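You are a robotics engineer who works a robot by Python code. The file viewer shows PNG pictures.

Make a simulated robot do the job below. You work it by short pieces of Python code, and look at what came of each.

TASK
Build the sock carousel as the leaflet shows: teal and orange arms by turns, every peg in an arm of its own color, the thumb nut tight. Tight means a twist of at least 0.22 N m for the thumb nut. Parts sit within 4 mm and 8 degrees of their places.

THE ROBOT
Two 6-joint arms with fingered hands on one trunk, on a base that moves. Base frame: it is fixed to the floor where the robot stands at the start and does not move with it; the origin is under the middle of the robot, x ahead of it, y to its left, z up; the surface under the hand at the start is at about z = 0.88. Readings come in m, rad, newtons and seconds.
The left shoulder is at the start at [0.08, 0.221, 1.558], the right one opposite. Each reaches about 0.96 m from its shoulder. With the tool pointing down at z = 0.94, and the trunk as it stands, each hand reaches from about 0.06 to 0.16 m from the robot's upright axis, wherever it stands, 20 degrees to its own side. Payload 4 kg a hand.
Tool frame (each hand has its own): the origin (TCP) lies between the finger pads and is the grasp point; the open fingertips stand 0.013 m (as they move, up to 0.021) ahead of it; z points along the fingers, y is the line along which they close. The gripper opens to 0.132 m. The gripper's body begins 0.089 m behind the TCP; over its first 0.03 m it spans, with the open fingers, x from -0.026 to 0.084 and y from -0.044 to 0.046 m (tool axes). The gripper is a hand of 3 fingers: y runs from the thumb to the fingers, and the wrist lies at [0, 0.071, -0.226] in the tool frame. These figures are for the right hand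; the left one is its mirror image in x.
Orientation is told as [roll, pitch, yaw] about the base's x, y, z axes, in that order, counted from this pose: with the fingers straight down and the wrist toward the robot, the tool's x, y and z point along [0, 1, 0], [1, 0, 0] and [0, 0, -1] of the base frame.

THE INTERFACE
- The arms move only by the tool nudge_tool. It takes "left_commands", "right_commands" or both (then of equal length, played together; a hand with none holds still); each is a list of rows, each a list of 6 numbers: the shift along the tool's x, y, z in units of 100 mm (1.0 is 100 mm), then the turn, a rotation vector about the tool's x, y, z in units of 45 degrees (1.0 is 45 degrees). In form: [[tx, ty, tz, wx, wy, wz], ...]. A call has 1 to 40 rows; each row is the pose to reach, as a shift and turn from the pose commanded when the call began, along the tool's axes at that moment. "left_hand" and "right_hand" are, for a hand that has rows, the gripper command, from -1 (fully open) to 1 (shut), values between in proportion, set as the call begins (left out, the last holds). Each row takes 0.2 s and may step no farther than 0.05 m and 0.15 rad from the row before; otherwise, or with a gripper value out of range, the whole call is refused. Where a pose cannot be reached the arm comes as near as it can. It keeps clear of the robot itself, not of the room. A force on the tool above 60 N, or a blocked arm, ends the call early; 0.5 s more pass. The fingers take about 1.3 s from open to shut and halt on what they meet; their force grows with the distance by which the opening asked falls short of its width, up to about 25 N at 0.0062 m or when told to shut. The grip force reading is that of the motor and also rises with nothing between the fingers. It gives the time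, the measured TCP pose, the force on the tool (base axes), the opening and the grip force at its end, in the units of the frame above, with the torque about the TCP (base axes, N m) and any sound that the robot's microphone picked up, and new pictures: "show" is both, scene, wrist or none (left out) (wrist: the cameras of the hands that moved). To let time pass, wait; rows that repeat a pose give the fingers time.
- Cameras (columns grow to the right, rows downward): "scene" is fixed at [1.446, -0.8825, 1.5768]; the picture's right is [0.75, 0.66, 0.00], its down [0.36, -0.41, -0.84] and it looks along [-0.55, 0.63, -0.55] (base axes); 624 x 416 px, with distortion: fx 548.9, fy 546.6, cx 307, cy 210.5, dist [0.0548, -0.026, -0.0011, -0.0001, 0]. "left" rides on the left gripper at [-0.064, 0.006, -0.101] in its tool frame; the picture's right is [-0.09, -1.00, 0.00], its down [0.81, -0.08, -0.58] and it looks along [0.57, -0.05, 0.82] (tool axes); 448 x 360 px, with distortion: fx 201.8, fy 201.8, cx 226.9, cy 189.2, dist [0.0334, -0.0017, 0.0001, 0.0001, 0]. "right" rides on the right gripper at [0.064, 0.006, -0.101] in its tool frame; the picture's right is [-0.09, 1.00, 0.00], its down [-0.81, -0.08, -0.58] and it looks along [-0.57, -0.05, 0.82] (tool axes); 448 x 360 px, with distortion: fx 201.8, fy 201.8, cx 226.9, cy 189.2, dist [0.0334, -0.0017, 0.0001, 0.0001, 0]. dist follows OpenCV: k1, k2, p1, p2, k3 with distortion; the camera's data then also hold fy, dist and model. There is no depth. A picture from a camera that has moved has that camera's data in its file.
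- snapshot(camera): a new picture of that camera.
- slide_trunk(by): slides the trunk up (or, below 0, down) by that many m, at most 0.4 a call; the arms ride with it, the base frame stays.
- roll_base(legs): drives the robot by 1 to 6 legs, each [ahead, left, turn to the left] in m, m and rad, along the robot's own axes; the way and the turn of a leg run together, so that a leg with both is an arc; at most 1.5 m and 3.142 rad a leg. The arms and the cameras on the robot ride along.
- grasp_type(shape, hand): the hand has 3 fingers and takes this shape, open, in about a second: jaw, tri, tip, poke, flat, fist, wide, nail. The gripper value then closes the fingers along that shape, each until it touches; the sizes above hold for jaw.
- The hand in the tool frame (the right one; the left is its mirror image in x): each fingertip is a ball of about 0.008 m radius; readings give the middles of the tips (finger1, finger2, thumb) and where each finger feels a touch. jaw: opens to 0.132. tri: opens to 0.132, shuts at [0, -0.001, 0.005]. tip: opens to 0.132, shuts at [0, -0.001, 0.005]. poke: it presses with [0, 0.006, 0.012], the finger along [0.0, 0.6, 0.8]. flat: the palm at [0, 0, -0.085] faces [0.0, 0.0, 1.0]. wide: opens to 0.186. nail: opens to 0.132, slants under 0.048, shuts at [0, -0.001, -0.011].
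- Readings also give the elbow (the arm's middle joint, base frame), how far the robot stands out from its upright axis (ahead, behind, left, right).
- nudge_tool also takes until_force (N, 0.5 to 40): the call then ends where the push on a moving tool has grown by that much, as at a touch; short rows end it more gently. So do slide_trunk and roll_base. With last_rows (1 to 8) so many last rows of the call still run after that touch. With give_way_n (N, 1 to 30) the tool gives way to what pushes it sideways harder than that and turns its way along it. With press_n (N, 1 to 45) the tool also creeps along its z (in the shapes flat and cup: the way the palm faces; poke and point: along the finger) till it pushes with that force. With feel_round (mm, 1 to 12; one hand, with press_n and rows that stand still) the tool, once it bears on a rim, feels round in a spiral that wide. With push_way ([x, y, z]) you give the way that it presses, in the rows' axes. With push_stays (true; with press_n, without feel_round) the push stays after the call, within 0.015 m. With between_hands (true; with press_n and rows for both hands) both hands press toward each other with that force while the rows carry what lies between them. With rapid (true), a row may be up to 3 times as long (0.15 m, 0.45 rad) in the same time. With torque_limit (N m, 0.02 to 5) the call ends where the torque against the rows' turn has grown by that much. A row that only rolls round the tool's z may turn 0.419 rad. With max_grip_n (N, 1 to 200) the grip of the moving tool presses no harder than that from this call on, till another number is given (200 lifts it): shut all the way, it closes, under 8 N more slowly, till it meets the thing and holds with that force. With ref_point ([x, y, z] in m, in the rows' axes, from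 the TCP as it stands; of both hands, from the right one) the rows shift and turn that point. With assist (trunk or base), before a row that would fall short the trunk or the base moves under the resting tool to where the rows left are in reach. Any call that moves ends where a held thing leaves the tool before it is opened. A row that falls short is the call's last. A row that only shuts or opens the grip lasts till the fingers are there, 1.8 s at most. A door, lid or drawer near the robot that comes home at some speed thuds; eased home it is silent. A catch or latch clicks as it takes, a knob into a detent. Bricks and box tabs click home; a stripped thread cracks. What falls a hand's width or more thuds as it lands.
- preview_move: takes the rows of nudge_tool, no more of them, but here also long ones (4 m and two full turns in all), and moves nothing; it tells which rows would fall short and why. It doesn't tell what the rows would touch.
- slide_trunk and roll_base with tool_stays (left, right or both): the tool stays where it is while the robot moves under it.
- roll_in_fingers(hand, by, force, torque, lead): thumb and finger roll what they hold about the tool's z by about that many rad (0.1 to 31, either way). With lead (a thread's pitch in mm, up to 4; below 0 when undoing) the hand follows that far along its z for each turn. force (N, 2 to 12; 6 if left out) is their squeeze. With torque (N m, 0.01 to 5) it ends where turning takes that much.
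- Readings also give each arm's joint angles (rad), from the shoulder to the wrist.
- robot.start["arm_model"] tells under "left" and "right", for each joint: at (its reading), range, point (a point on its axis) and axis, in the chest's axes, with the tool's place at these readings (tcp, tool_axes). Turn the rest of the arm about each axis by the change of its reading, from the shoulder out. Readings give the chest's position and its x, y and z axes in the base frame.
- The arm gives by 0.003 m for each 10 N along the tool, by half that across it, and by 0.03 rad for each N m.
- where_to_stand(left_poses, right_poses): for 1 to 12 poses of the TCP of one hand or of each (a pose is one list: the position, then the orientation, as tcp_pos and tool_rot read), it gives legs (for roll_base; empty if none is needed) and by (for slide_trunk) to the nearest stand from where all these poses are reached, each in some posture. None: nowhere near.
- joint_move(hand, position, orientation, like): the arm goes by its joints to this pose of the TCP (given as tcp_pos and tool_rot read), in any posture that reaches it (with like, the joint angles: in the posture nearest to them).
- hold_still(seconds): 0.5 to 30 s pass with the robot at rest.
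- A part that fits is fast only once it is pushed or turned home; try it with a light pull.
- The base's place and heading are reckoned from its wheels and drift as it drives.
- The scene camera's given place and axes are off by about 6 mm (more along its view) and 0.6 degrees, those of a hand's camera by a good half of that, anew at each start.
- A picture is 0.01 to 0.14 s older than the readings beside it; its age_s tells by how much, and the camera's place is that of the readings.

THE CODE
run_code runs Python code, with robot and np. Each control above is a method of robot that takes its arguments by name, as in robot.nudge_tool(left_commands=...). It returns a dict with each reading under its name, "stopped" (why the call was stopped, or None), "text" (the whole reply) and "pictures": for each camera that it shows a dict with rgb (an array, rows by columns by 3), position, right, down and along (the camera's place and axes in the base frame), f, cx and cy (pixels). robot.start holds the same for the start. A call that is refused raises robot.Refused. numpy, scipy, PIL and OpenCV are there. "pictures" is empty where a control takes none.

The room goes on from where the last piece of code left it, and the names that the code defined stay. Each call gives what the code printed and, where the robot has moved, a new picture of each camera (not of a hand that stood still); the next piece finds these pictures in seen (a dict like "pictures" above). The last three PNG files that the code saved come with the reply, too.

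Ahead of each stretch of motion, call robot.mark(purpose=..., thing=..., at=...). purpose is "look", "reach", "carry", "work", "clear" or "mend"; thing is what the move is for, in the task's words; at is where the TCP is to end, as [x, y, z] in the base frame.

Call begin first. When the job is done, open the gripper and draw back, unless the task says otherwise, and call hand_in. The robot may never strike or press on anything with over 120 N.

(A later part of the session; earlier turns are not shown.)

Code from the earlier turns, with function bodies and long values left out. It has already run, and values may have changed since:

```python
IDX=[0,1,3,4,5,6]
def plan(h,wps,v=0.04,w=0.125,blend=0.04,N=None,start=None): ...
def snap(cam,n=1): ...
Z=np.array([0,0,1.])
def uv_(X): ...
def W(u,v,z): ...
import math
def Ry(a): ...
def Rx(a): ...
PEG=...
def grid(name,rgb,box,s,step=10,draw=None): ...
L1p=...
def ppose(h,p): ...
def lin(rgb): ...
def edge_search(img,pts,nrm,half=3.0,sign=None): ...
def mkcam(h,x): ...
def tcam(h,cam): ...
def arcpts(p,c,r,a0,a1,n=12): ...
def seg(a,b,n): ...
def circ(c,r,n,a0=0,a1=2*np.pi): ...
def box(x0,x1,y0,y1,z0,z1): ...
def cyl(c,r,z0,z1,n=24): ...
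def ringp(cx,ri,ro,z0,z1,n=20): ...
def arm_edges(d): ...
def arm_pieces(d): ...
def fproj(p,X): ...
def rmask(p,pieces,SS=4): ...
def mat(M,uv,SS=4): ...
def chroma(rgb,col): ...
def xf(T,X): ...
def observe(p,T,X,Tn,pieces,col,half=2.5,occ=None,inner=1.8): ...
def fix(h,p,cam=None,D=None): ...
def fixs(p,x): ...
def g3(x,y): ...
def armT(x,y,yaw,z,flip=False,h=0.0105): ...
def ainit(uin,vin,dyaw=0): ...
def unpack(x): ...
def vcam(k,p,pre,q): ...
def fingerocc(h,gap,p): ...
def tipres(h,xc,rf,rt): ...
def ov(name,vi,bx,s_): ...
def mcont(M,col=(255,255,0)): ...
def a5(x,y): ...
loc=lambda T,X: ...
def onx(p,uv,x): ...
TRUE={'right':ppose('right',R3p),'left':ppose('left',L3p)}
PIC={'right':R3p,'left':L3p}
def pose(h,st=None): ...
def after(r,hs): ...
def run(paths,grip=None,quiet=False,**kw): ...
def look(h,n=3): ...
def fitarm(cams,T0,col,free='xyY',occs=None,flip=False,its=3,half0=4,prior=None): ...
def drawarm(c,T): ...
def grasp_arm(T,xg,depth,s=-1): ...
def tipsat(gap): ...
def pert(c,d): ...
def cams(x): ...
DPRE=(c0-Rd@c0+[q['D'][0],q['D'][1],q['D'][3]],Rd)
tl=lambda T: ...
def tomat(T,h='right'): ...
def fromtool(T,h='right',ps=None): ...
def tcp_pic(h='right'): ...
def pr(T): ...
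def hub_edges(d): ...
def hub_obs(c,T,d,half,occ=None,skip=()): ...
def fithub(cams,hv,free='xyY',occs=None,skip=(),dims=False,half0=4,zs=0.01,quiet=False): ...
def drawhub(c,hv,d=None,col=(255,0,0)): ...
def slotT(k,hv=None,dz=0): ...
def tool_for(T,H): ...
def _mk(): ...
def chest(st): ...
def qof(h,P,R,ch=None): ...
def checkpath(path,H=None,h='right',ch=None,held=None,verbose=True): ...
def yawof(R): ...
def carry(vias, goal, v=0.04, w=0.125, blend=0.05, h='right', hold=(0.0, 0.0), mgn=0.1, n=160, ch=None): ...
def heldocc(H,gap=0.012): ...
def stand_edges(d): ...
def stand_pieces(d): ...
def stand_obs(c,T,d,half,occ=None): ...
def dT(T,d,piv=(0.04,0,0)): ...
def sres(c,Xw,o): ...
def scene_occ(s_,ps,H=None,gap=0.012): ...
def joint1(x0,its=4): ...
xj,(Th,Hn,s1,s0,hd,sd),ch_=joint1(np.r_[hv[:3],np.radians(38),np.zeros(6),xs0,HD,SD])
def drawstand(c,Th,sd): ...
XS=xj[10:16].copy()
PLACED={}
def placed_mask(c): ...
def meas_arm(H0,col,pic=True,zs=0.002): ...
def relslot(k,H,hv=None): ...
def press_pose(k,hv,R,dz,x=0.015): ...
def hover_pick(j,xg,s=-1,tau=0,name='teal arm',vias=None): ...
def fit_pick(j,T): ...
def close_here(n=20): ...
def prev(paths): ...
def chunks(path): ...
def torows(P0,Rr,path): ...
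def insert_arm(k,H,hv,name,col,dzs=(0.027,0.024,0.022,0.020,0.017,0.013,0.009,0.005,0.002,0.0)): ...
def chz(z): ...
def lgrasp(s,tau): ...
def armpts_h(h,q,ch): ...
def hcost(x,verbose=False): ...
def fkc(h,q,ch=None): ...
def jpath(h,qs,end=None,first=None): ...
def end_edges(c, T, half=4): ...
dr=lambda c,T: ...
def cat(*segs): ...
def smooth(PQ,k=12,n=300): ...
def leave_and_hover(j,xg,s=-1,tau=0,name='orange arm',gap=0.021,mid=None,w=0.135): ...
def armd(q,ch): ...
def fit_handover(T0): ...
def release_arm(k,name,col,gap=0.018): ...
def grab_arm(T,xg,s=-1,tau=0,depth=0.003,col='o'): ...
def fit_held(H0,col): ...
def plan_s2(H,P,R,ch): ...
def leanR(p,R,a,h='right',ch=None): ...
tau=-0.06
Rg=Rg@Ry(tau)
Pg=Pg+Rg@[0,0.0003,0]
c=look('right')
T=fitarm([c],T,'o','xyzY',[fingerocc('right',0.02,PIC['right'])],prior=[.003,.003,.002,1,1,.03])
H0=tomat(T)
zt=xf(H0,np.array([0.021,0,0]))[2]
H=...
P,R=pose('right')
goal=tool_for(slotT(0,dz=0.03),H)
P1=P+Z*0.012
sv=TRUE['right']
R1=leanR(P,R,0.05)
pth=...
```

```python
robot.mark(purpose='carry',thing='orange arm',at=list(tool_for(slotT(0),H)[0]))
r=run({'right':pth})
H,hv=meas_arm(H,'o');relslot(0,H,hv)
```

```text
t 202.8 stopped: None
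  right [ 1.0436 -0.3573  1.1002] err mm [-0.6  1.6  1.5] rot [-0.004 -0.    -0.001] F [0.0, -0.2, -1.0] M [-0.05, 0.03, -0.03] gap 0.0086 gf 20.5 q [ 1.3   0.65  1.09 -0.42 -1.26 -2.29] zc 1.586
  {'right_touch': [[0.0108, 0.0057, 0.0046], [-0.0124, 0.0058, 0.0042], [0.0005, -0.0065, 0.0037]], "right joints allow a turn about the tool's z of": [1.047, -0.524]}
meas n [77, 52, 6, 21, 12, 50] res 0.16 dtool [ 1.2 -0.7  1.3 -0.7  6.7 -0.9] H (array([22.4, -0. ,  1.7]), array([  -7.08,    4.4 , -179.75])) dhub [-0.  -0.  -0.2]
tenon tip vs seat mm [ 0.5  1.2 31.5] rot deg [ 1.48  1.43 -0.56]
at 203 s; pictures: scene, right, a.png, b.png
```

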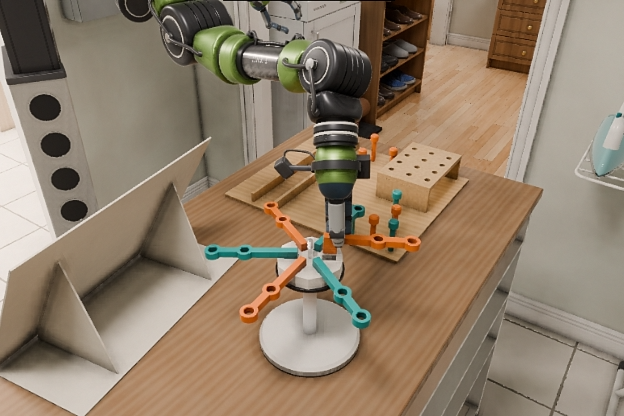

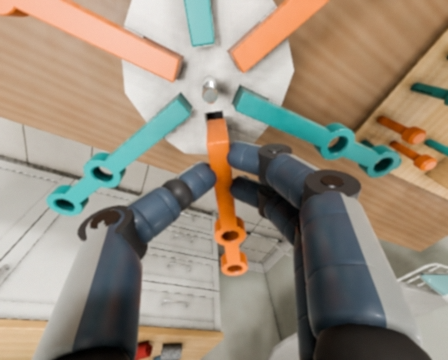

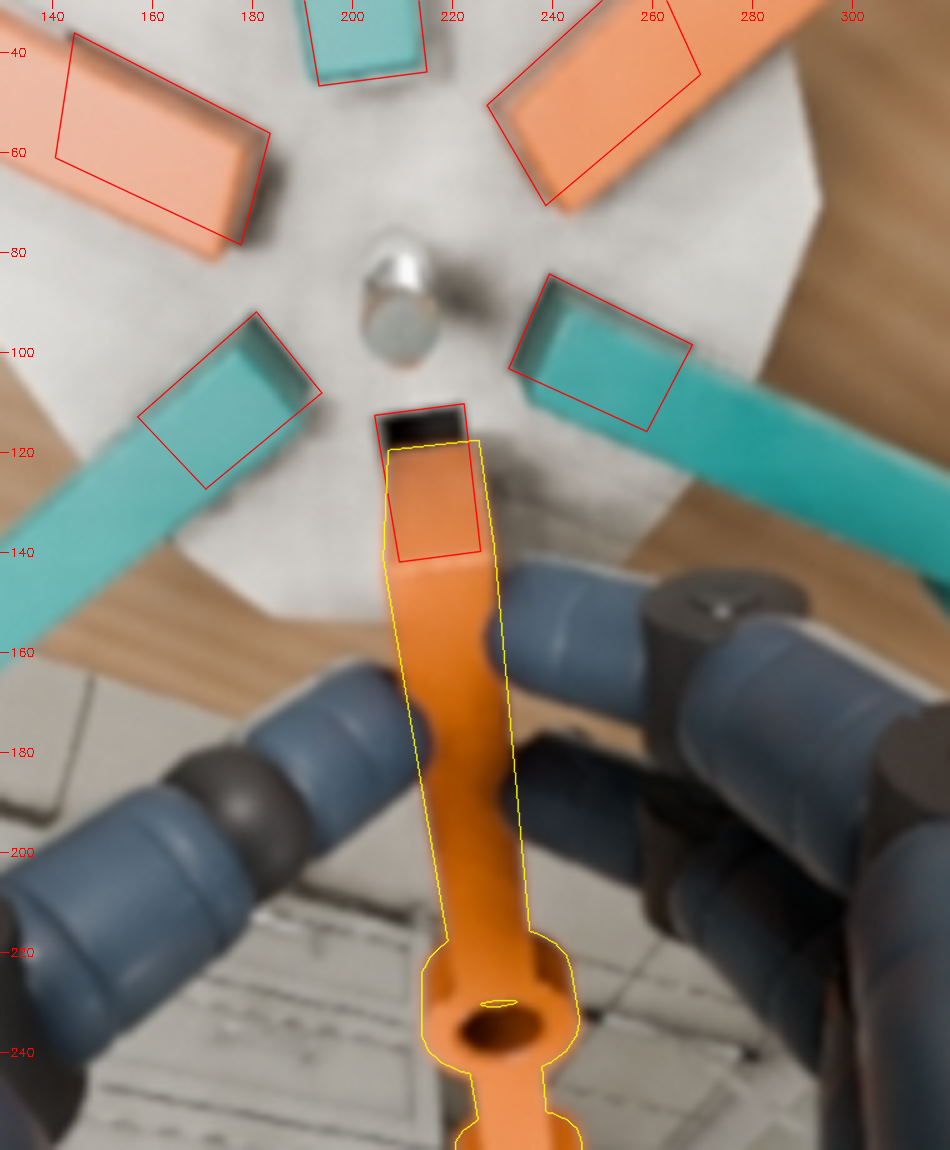

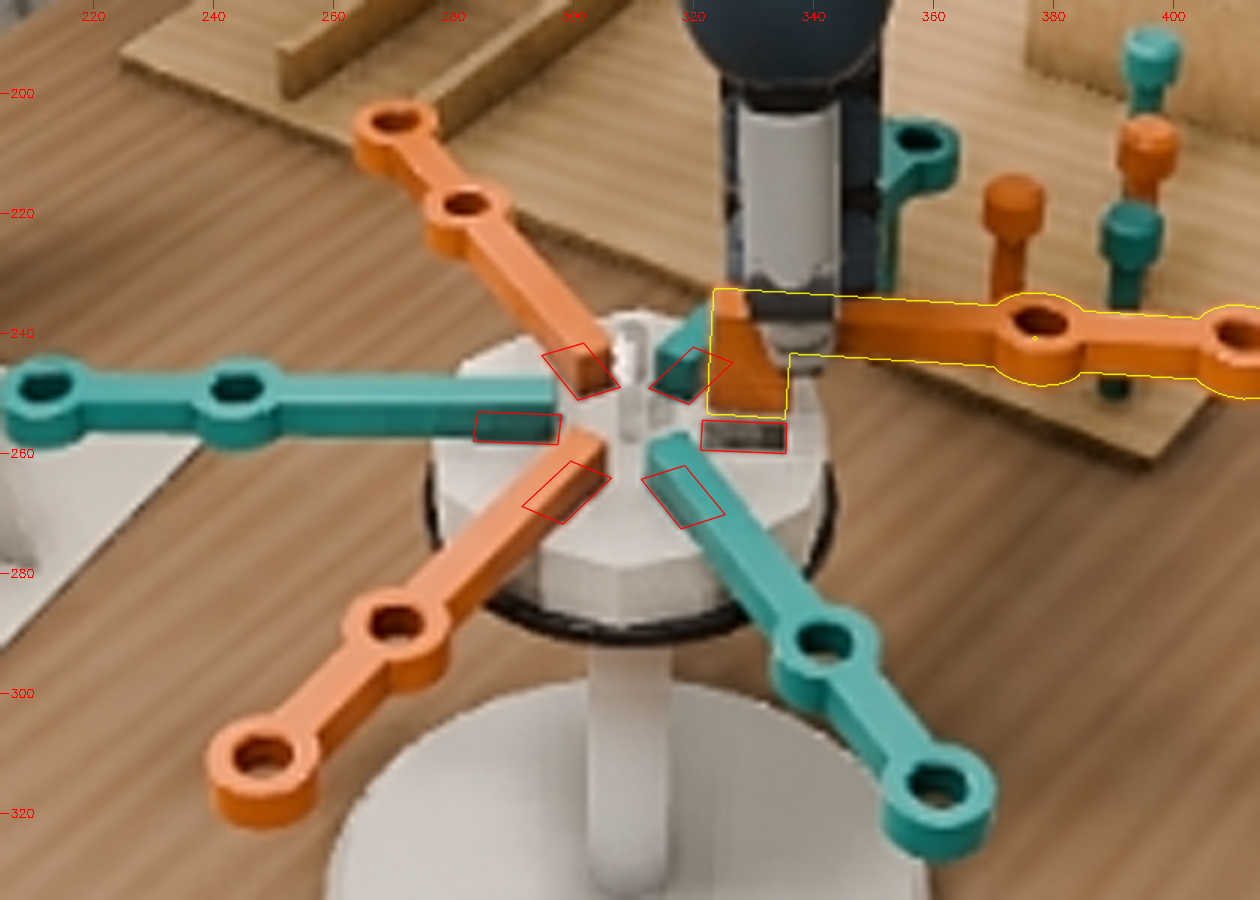

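```python
RPb=PIC['right']
H2,hv2=insert_arm(0,H,hv,'orange arm','o')
```

```text
t 205.1 stopped: None
  right [ 1.0437 -0.3591  1.0703] err mm [-0.3 -0.1 -0.1] rot [ 0.004 -0.009 -0.   ] F [-0.7, 0.5, 0.7] M [-0.04, -0.05, 0.02] gap 0.0086 gf 20.0 q [ 1.3   0.62  1.06 -0.43 -1.17 -2.26] zc 1.5861
  {'right_touch': [[0.0109, 0.0055, 0.0033], [-0.0125, 0.0059, 0.0053], [0.0014, -0.0069, 0.0055]], "right joints allow a turn about the tool's z of": [1.047, -0.524]}
meas n [70, 52, 0, 15, 0, 43] res 0.16 dtool [-0.1 -0.4  1.3 -0.7  7.8 -2.2] H (array([22.1, -0.1,  1. ]), array([  -7.72,    3.17, -179.65])) dhub [-0.  -0.2 -0.3]
tenon tip vs seat mm [-0.4  0.3  1.8] rot deg [ 0.89  0.22 -0.2 ]
at 205 s; pictures: scene, right, a.png, b.png
```

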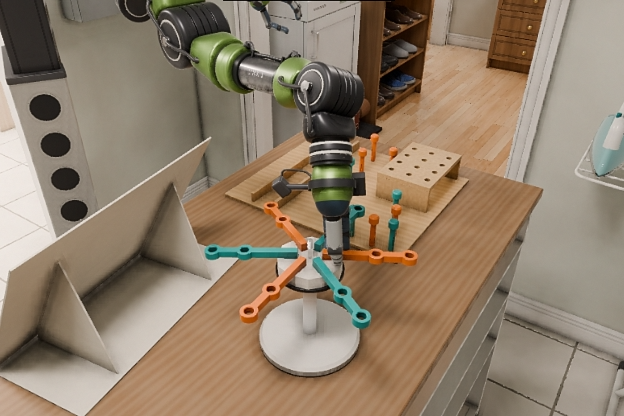

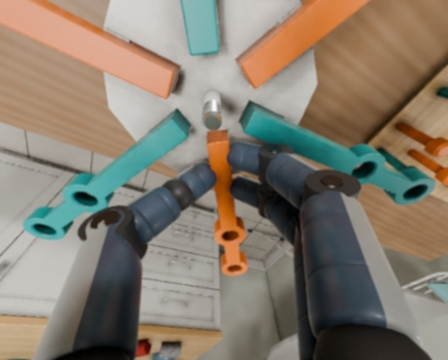

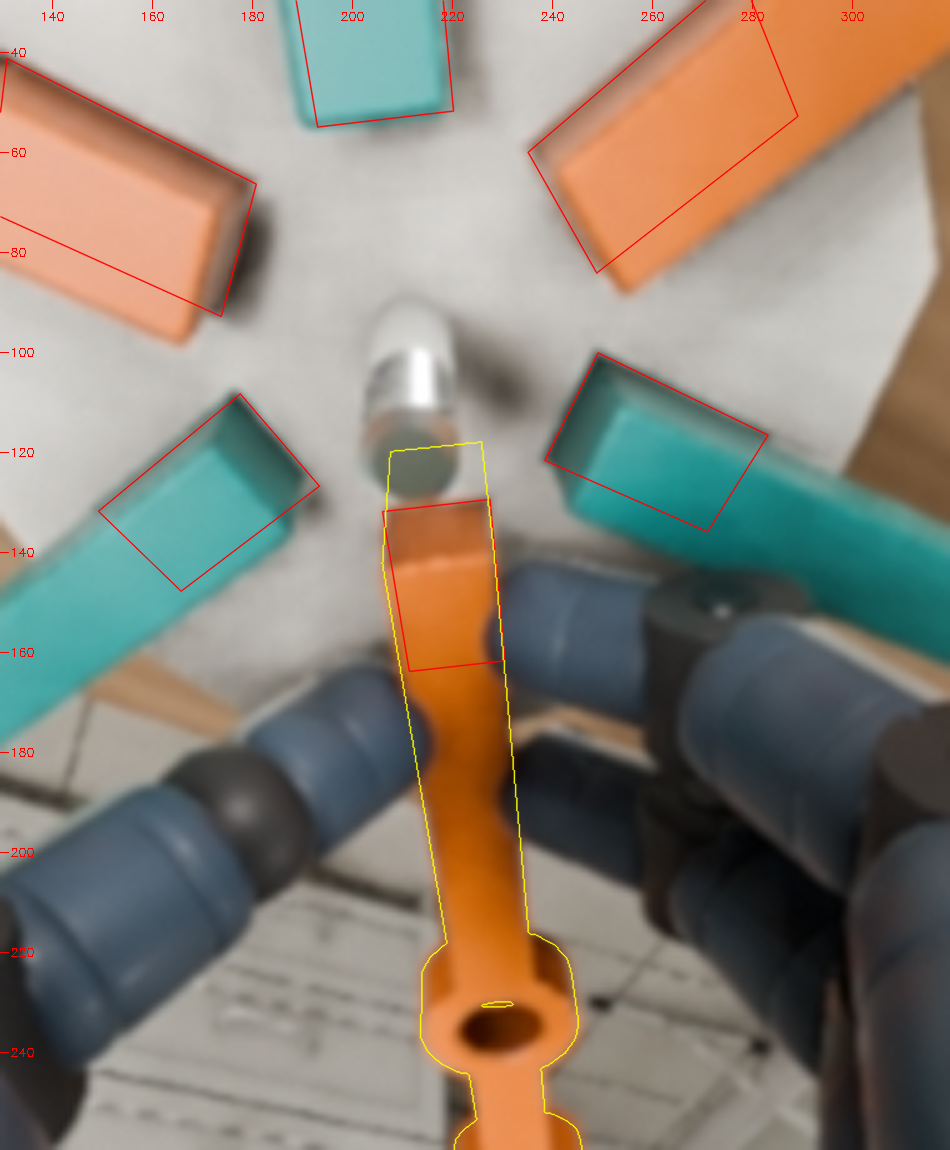

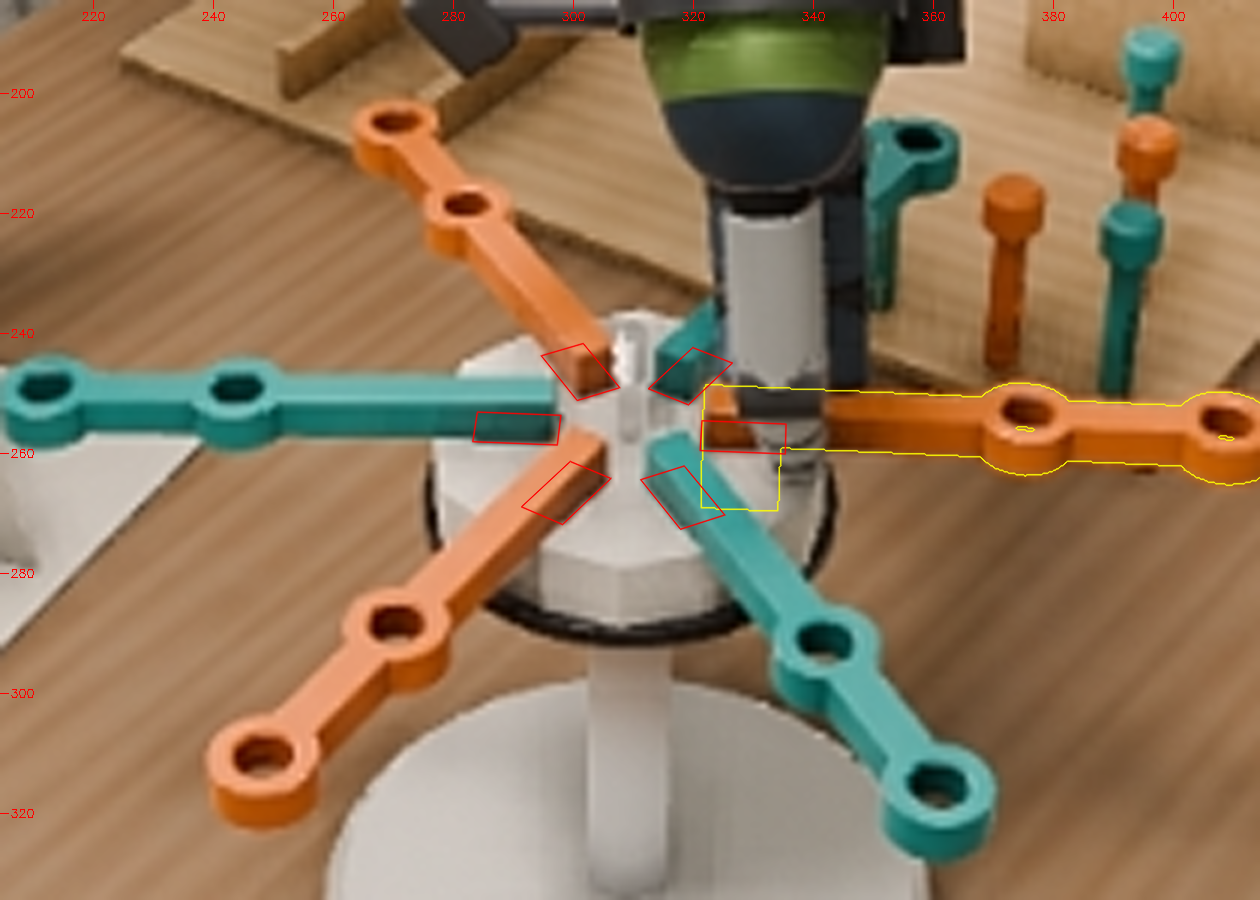

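```python
T0=release_arm(0,'orange arm','o');PLACED[0]='o';RPc=PIC['right']
```

```text
t 206.6 stopped: None
  right [ 1.0431 -0.3588  1.0704] err mm [-0.5  0.8 -1.2] rot [-0.001 -0.005  0.001] F [-0.9, 1.8, 3.6] M [-0.03, 0.03, 0.0] gap 0.0177 gf 0.1 q [ 1.3   0.62  1.06 -0.43 -1.17 -2.26] zc 1.586
  {'left_mean force': [0.39, 0.07, -0.22], 'right_mean force': [0.17, 0.59, 2.64], 'right_touch': [[0.0177, 0.0204, 0.0087], None, [0.005, -0.0184, 0.014]], "right joints allow a turn about the tool's z of": [1.047, -0.524]}
fitarm {'x': -0.2, 'y': 0.3, 'z': 0.9, 'R': 13.1, 'P': 34.8, 'Y': -3.6} n [85, 59] res 0.22
at 207 s; pictures: scene, right, a.png, b.png
```

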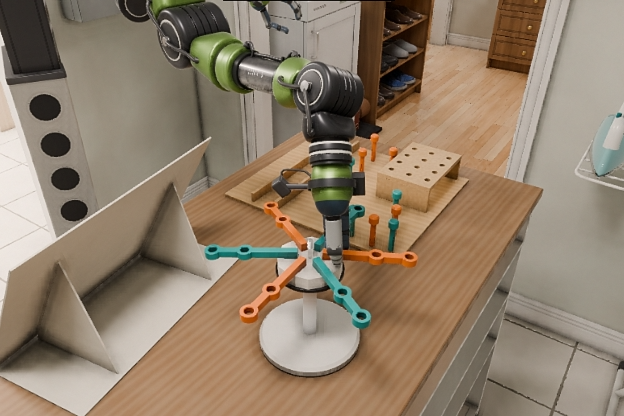

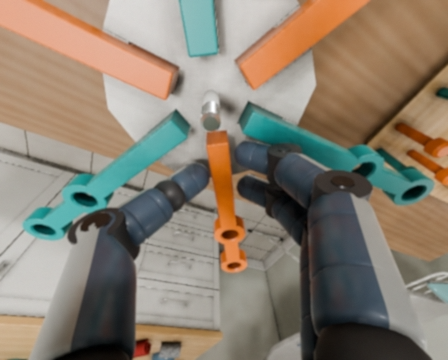

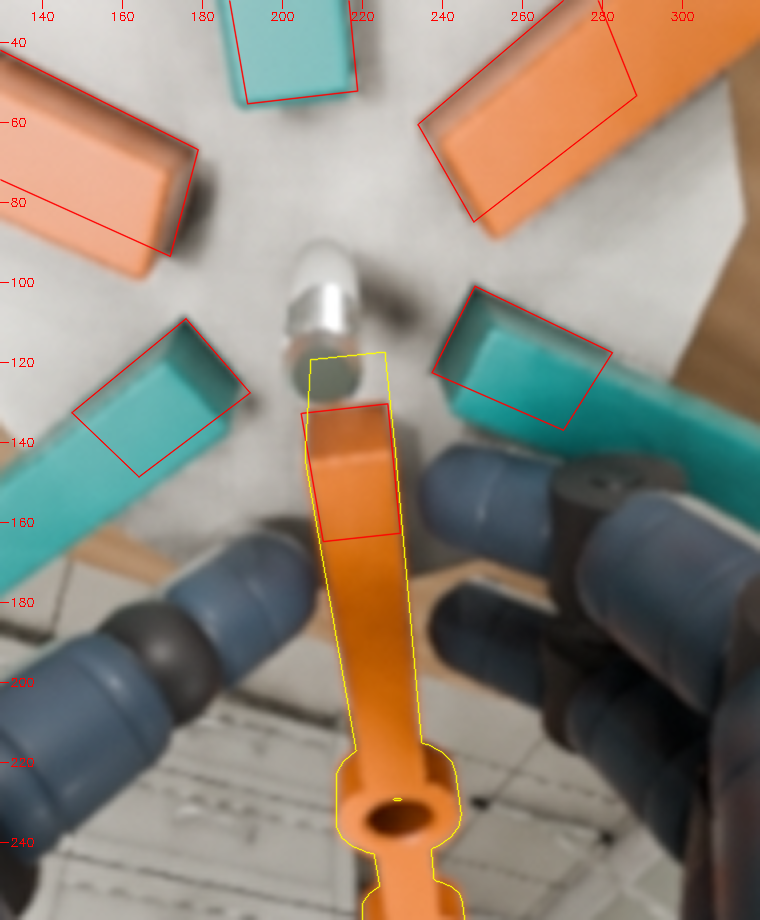

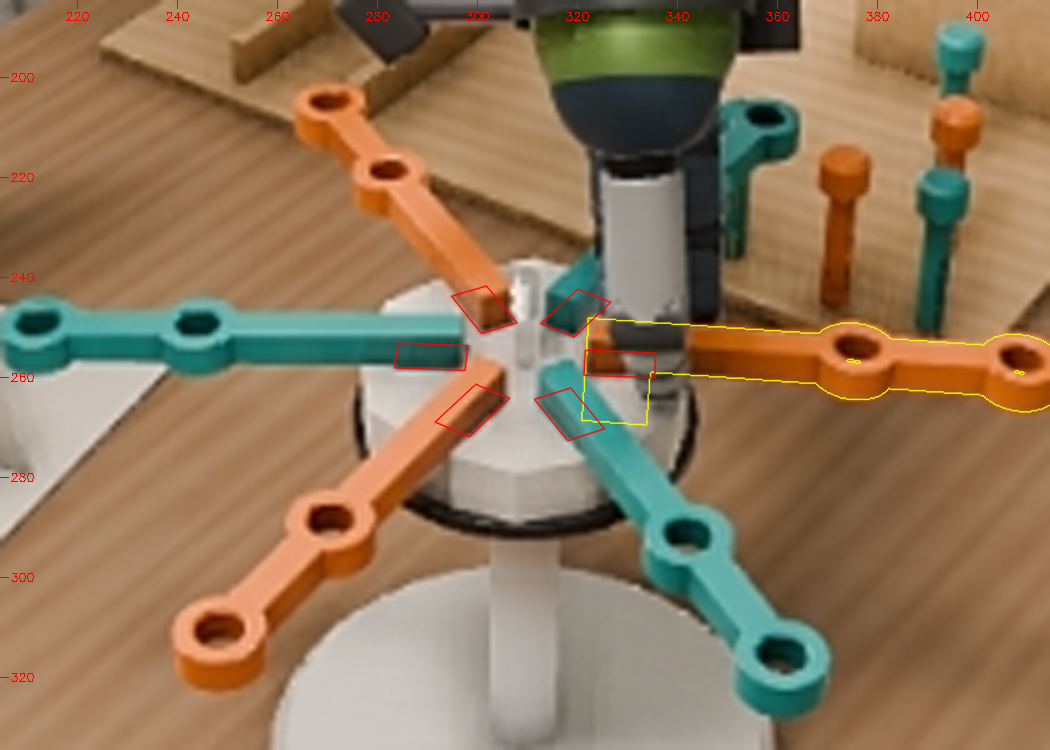

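```python
CAMS={'L1':fix('left',L1p,D=DPRE)}
for n in ['L4p','L5p','L6p','L7p','L8p','L9p']:CAMS[n]=fix('left',globals()[n])
for n in ['R5p','R6p','R8p','R9p','RPa','RPb']:CAMS[n]=fix('right',globals()[n])
capc=W(0.905,0.072,0.892)
import cv2
from PIL import Image
tiles=[]
for n,c in CAMS.items():
    px=fproj(c,capc[None])[0];print(n,np.round(uv_(np.array(c['position'])),3),px.round(0))
    x,y=int(px[0]),int(px[1]);im=np.pad(c['rgb'],((200,200),(200,200),(0,0)))
    if -50<x<500 and -50<y<410:
        t=im[y+200-50:y+200+50,x+200-50:x+200+50];t=cv2.resize(t,(400,400),interpolation=cv2.INTER_CUBIC);t=np.ascontiguousarray(t);cv2.putText(t,n,(5,20),0,0.7,(255,0,0),2);cv2.circle(t,(202,202),3,(255,0,0),1);tiles.append(t)
while len(tiles)%4:tiles.append(np.zeros_like(tiles[0]))
Image.fromarray(np.vstack([np.hstack(tiles[i:i+4]) for i in range(0,len(tiles),4)])).save('a.png')
sp=fixs(snap('scene',3),XS);grid('b.png',sp['rgb'],(330,115,480,265),7,10)
```

```text
L1 [0.538 0.09  1.151] [162.  58.]
L4p [0.549 0.102 1.047] [240. 259.]
L5p [0.557 0.099 1.011] [242. 278.]
L6p [0.557 0.1   1.09 ] [240. 235.]
L7p [0.544 0.159 1.207] [323. 186.]
L8p [0.548 0.084 1.048] [230. 258.]
L9p [0.557 0.082 1.092] [231. 234.]
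R5p [ 0.886 -0.306  1.122] [261. 114.]
R6p [ 0.885 -0.305  1.199] [236.  96.]
R8p [ 0.832 -0.182  1.119] [121. 123.]
R9p [ 0.831 -0.181  1.198] [ 76. 107.]
RPa [ 0.515 -0.136  1.038] [355. 272.]
RPb [ 0.931 -0.518  1.197] [494. 170.]
at 207 s; pictures: a.png, b.png
```

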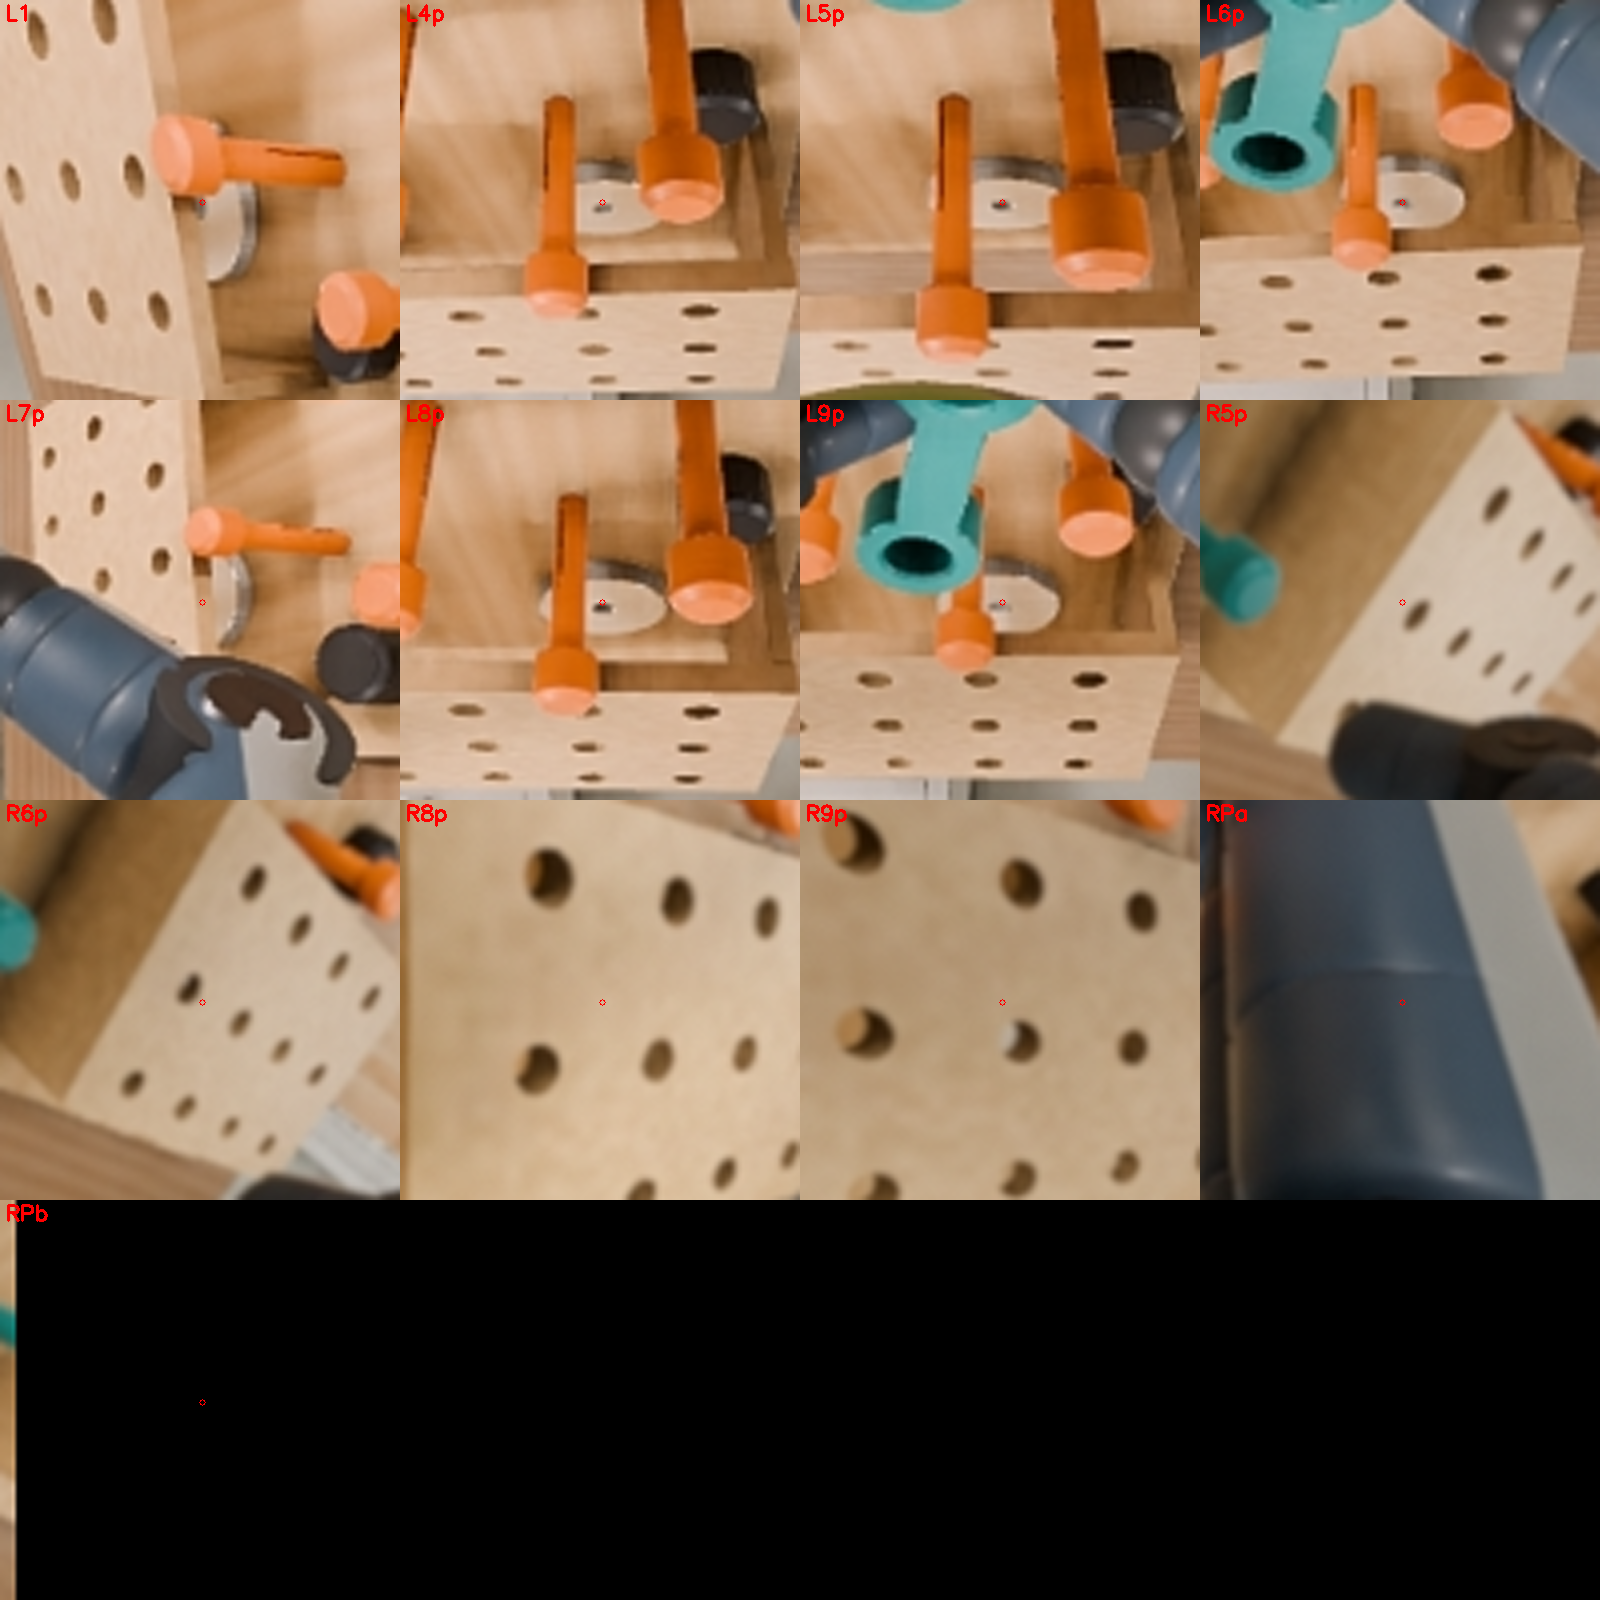

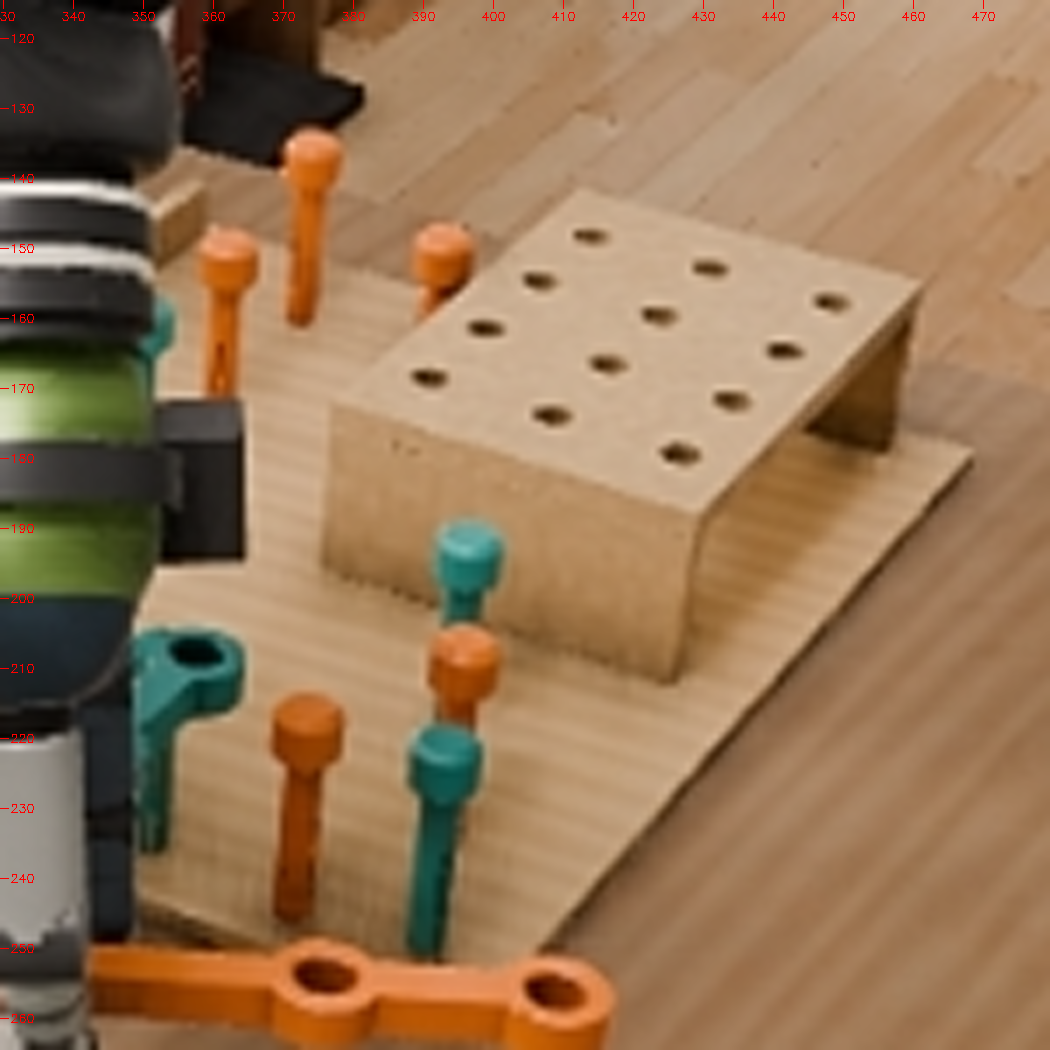

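```python
for n in ['L5p','R8p','RPa','L1']:pass
ims=[cv2.resize(CAMS[n]['rgb'],None,fx=1.8,fy=1.8,interpolation=cv2.INTER_CUBIC) for n in ['L1','L5p','R8p','R5p']]
Image.fromarray(np.vstack([np.hstack(ims[:2]),np.hstack(ims[2:])])).save('a.png')
grid('b.png',CAMS['L5p']['rgb'],(140,170,320,340),6,10)
```

```text
at 207 s; pictures: a.png, b.png
```

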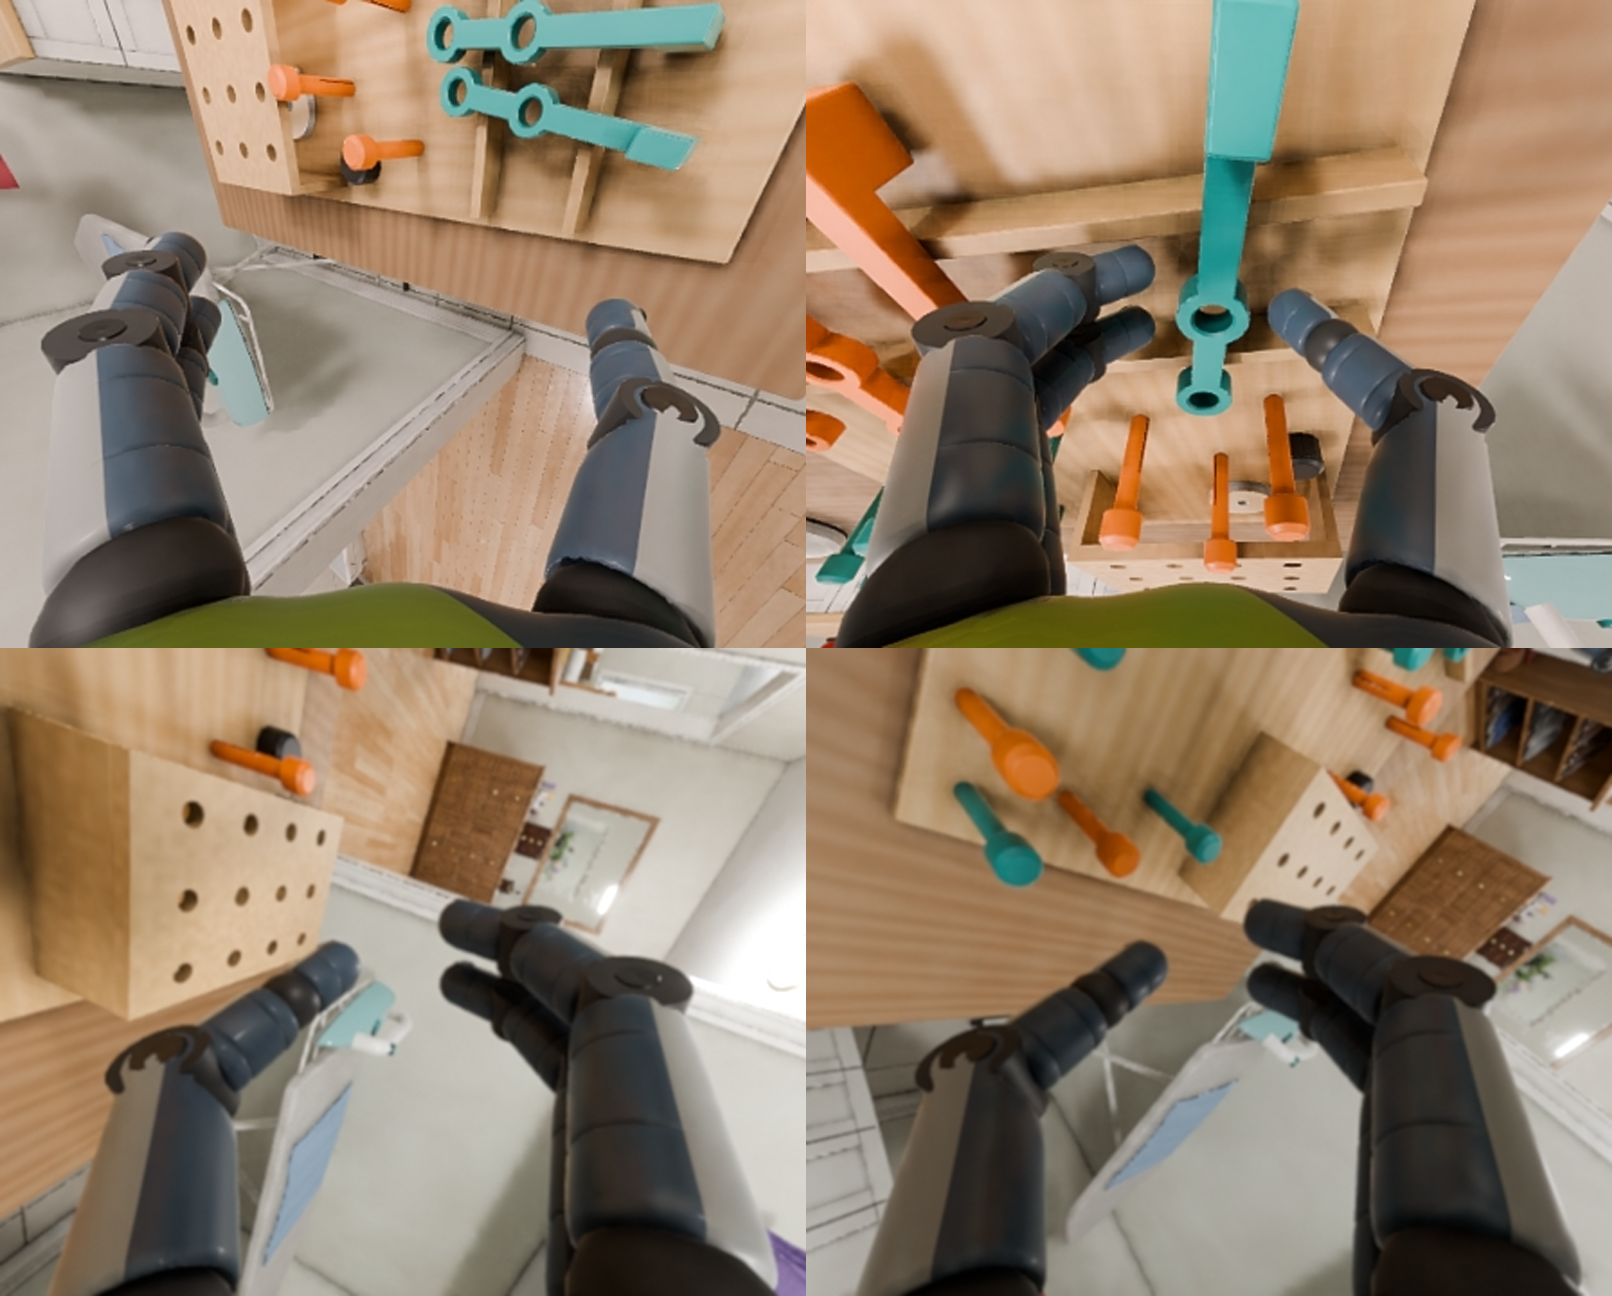

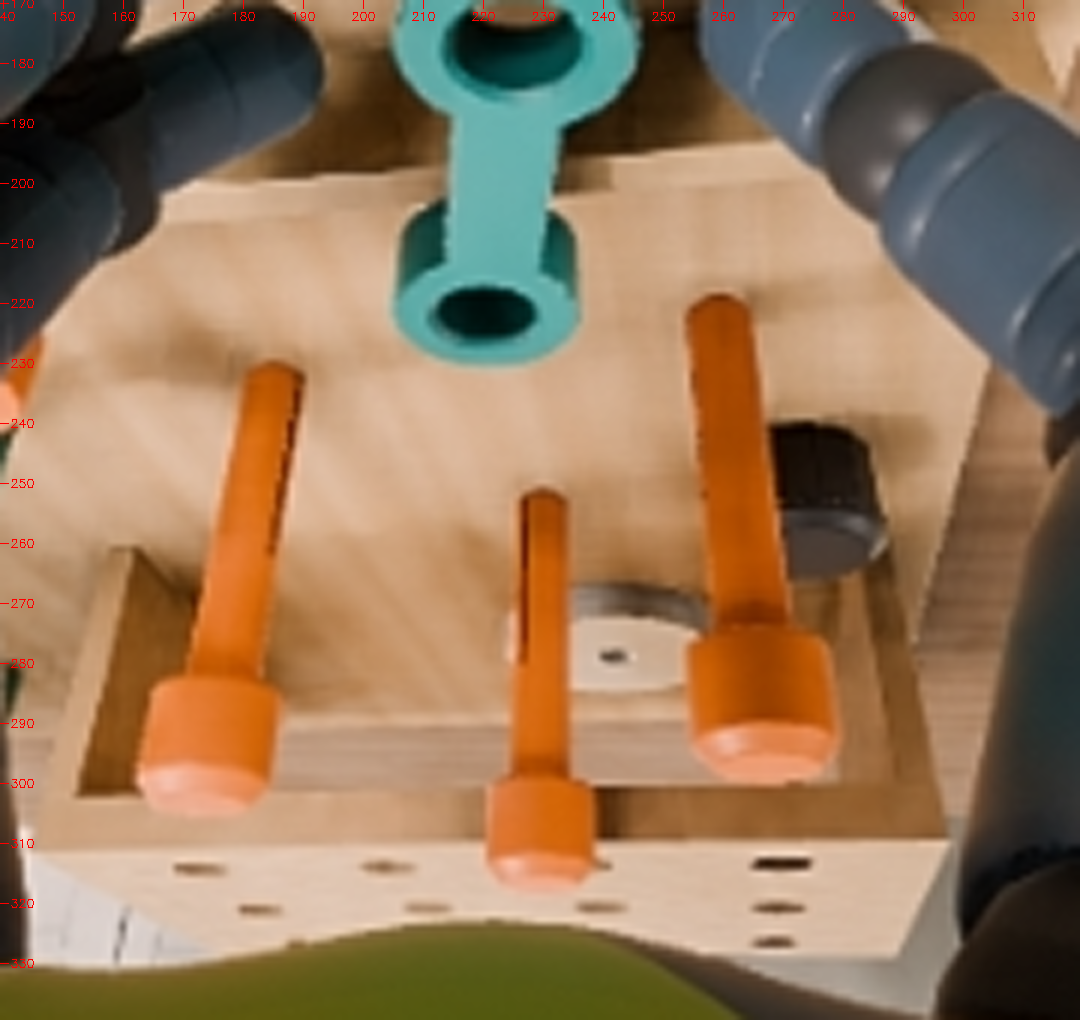

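```python
PD=np.array([0.0095,0.015,0.002,0.0052,0.074]);ZT=0.888
def peg_pieces(d):
    rh,hh,c_,rs,L=d
    return [np.r_[cyl([0,0],rh,-hh,-c_,32),circ([0,0,0],rh-c_,32)[0]],cyl([0,0],rs,-L,-hh,20)]
def peg_pts(c,T,d,nc=20):
    rh,hh,c_,rs,L=d;cl=T[1].T@(np.array(c['position'])-T[0]);az=math.atan2(cl[1],cl[0]);ds=math.hypot(cl[0],cl[1]);E=[]
    for r,z in((rh-c_,0),(rh,-c_),(rh,-hh)):E.append(circ([0,0,z],r,nc,az,az+2*np.pi))
    E.append(circ([0,0,-L],rs,nc//2,az,az+2*np.pi))
    for r,z0,z1,n in((rh,-c_,-hh,4),(rs,-hh,-L,10)):
        a=math.acos(min(0.99,r/max(ds,1e-6)))
        for s in(1,-1):x,y=r*math.cos(az+s*a),r*math.sin(az+s*a);E.append(seg([x,y,z0],[x,y,z1],n))
    return np.concatenate([e[0] for e in E]),np.concatenate([e[1] for e in E])
def peg_obs(c,T,col,d,half,occ=None,inner=1.5):
    X,Tn=peg_pts(c,T,d);return observe(c,T,X,Tn,peg_pieces(d),col,half,occ,inner)
def peg_res(c,T,d,o):return sres(c,xf(T,peg_pts(c,T,d)[0]),o)
def drawpeg(c,T,col=(255,255,0)):return mcont(rmask(c,[xf(T,v) for v in peg_pieces(PD)]),col)
I3=np.eye(3)
def wbox(u0,u1,v0,v1,z0,z1):return np.array([W(u,v,z) for u in(u0,u1) for v in(v0,v1) for z in(z0,z1)])
PG={k:np.array(v,float) for k,v in PEG.items()}
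PG['o4']=W(0.818,0.062,0)[:2]
CAMS['S']=fixs(snap('scene',4),XS);CAMS['RPc']=fix('right',RPc)
def show_all(names,fn='a.png',zt=None):
    ims=[]
    for n in names:
        c=CAMS[n];dr=sum([drawpeg(c,(np.r_[p[:2],zt or ZT+PD[4]],I3)) for p in PG.values()],[])
        bx=(0,0,448,360) if n[0]!='S' else (290,100,469,244);grid('t.png',c['rgb'],bx,2 if n[0]!='S' else 5,0,dr);im=np.array(Image.open('t.png'));ims.append(cv2.resize(im,(896,720)))
    while len(ims)%2:ims.append(0*ims[0])
    Image.fromarray(np.vstack([np.hstack(ims[i:i+2]) for i in range(0,len(ims),2)])).save(fn)
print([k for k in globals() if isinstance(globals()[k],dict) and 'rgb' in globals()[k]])
show_all(['S','L5p','R5p','R8p','RPa','R9p'])
```

```text
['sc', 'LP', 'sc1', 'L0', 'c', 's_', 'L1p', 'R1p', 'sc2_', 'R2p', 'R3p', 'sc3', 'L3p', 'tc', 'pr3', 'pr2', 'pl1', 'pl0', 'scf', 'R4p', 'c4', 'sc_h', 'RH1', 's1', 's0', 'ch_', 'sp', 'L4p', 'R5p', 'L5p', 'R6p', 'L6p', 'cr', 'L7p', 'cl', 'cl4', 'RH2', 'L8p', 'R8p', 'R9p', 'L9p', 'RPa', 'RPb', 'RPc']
at 207 s; pictures: t.png
```

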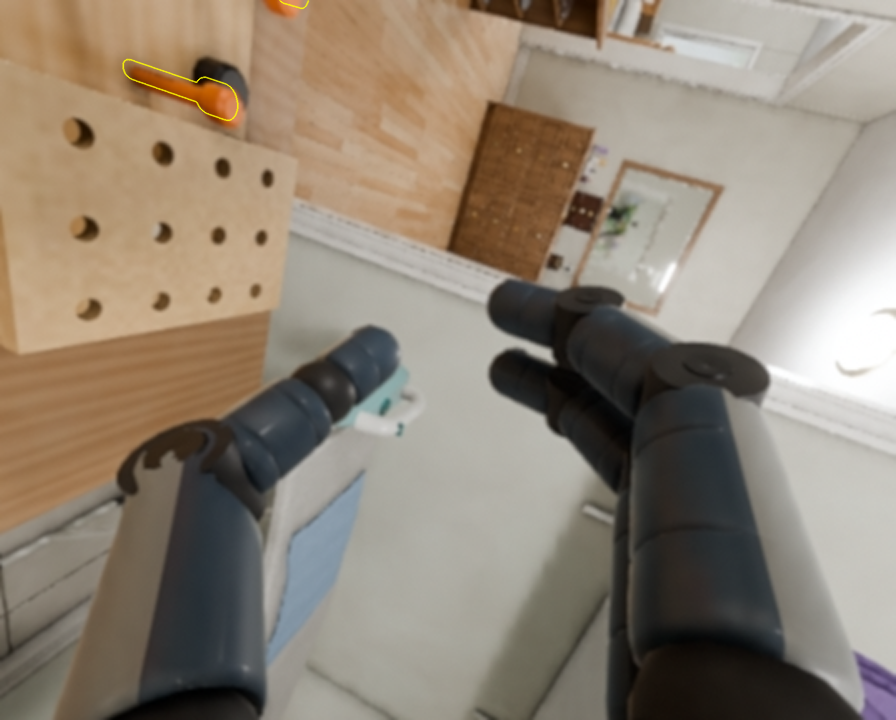

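```python
def tile(c,bx,s,dr=None,step=0):
    grid('/tmp/_t.bmp',c['rgb'],bx,s,step,dr);return np.array(Image.open('/tmp/_t.bmp'))
def mosaic(ims,fn,nc=2):
    h=max(i.shape[0] for i in ims);w=max(i.shape[1] for i in ims);ims=[np.pad(i,((0,h-i.shape[0]),(0,w-i.shape[1]),(0,0))) for i in ims]
    while len(ims)%nc:ims.append(0*ims[0])
    Image.fromarray(np.vstack([np.hstack(ims[i:i+nc]) for i in range(0,len(ims),nc)])).save(fn)
def show_all(names,fn='a.png'):
    ims=[]
    for n in names:
        c=CAMS[n];dr=sum([drawpeg(c,(np.r_[p[:2],ZT+PD[4]],I3)) for p in PG.values()],[])
        ims.append(tile(c,(0,0,448,360),1.75,dr) if n[0]!='S' else tile(c,(290,110,486,267),4,dr))
    mosaic(ims,fn)
CAMS['S1']=fixs(s1,XS)
show_all(['S1','L5p','R5p','RPa'])
```

```text
at 207 s; pictures: a.png
```

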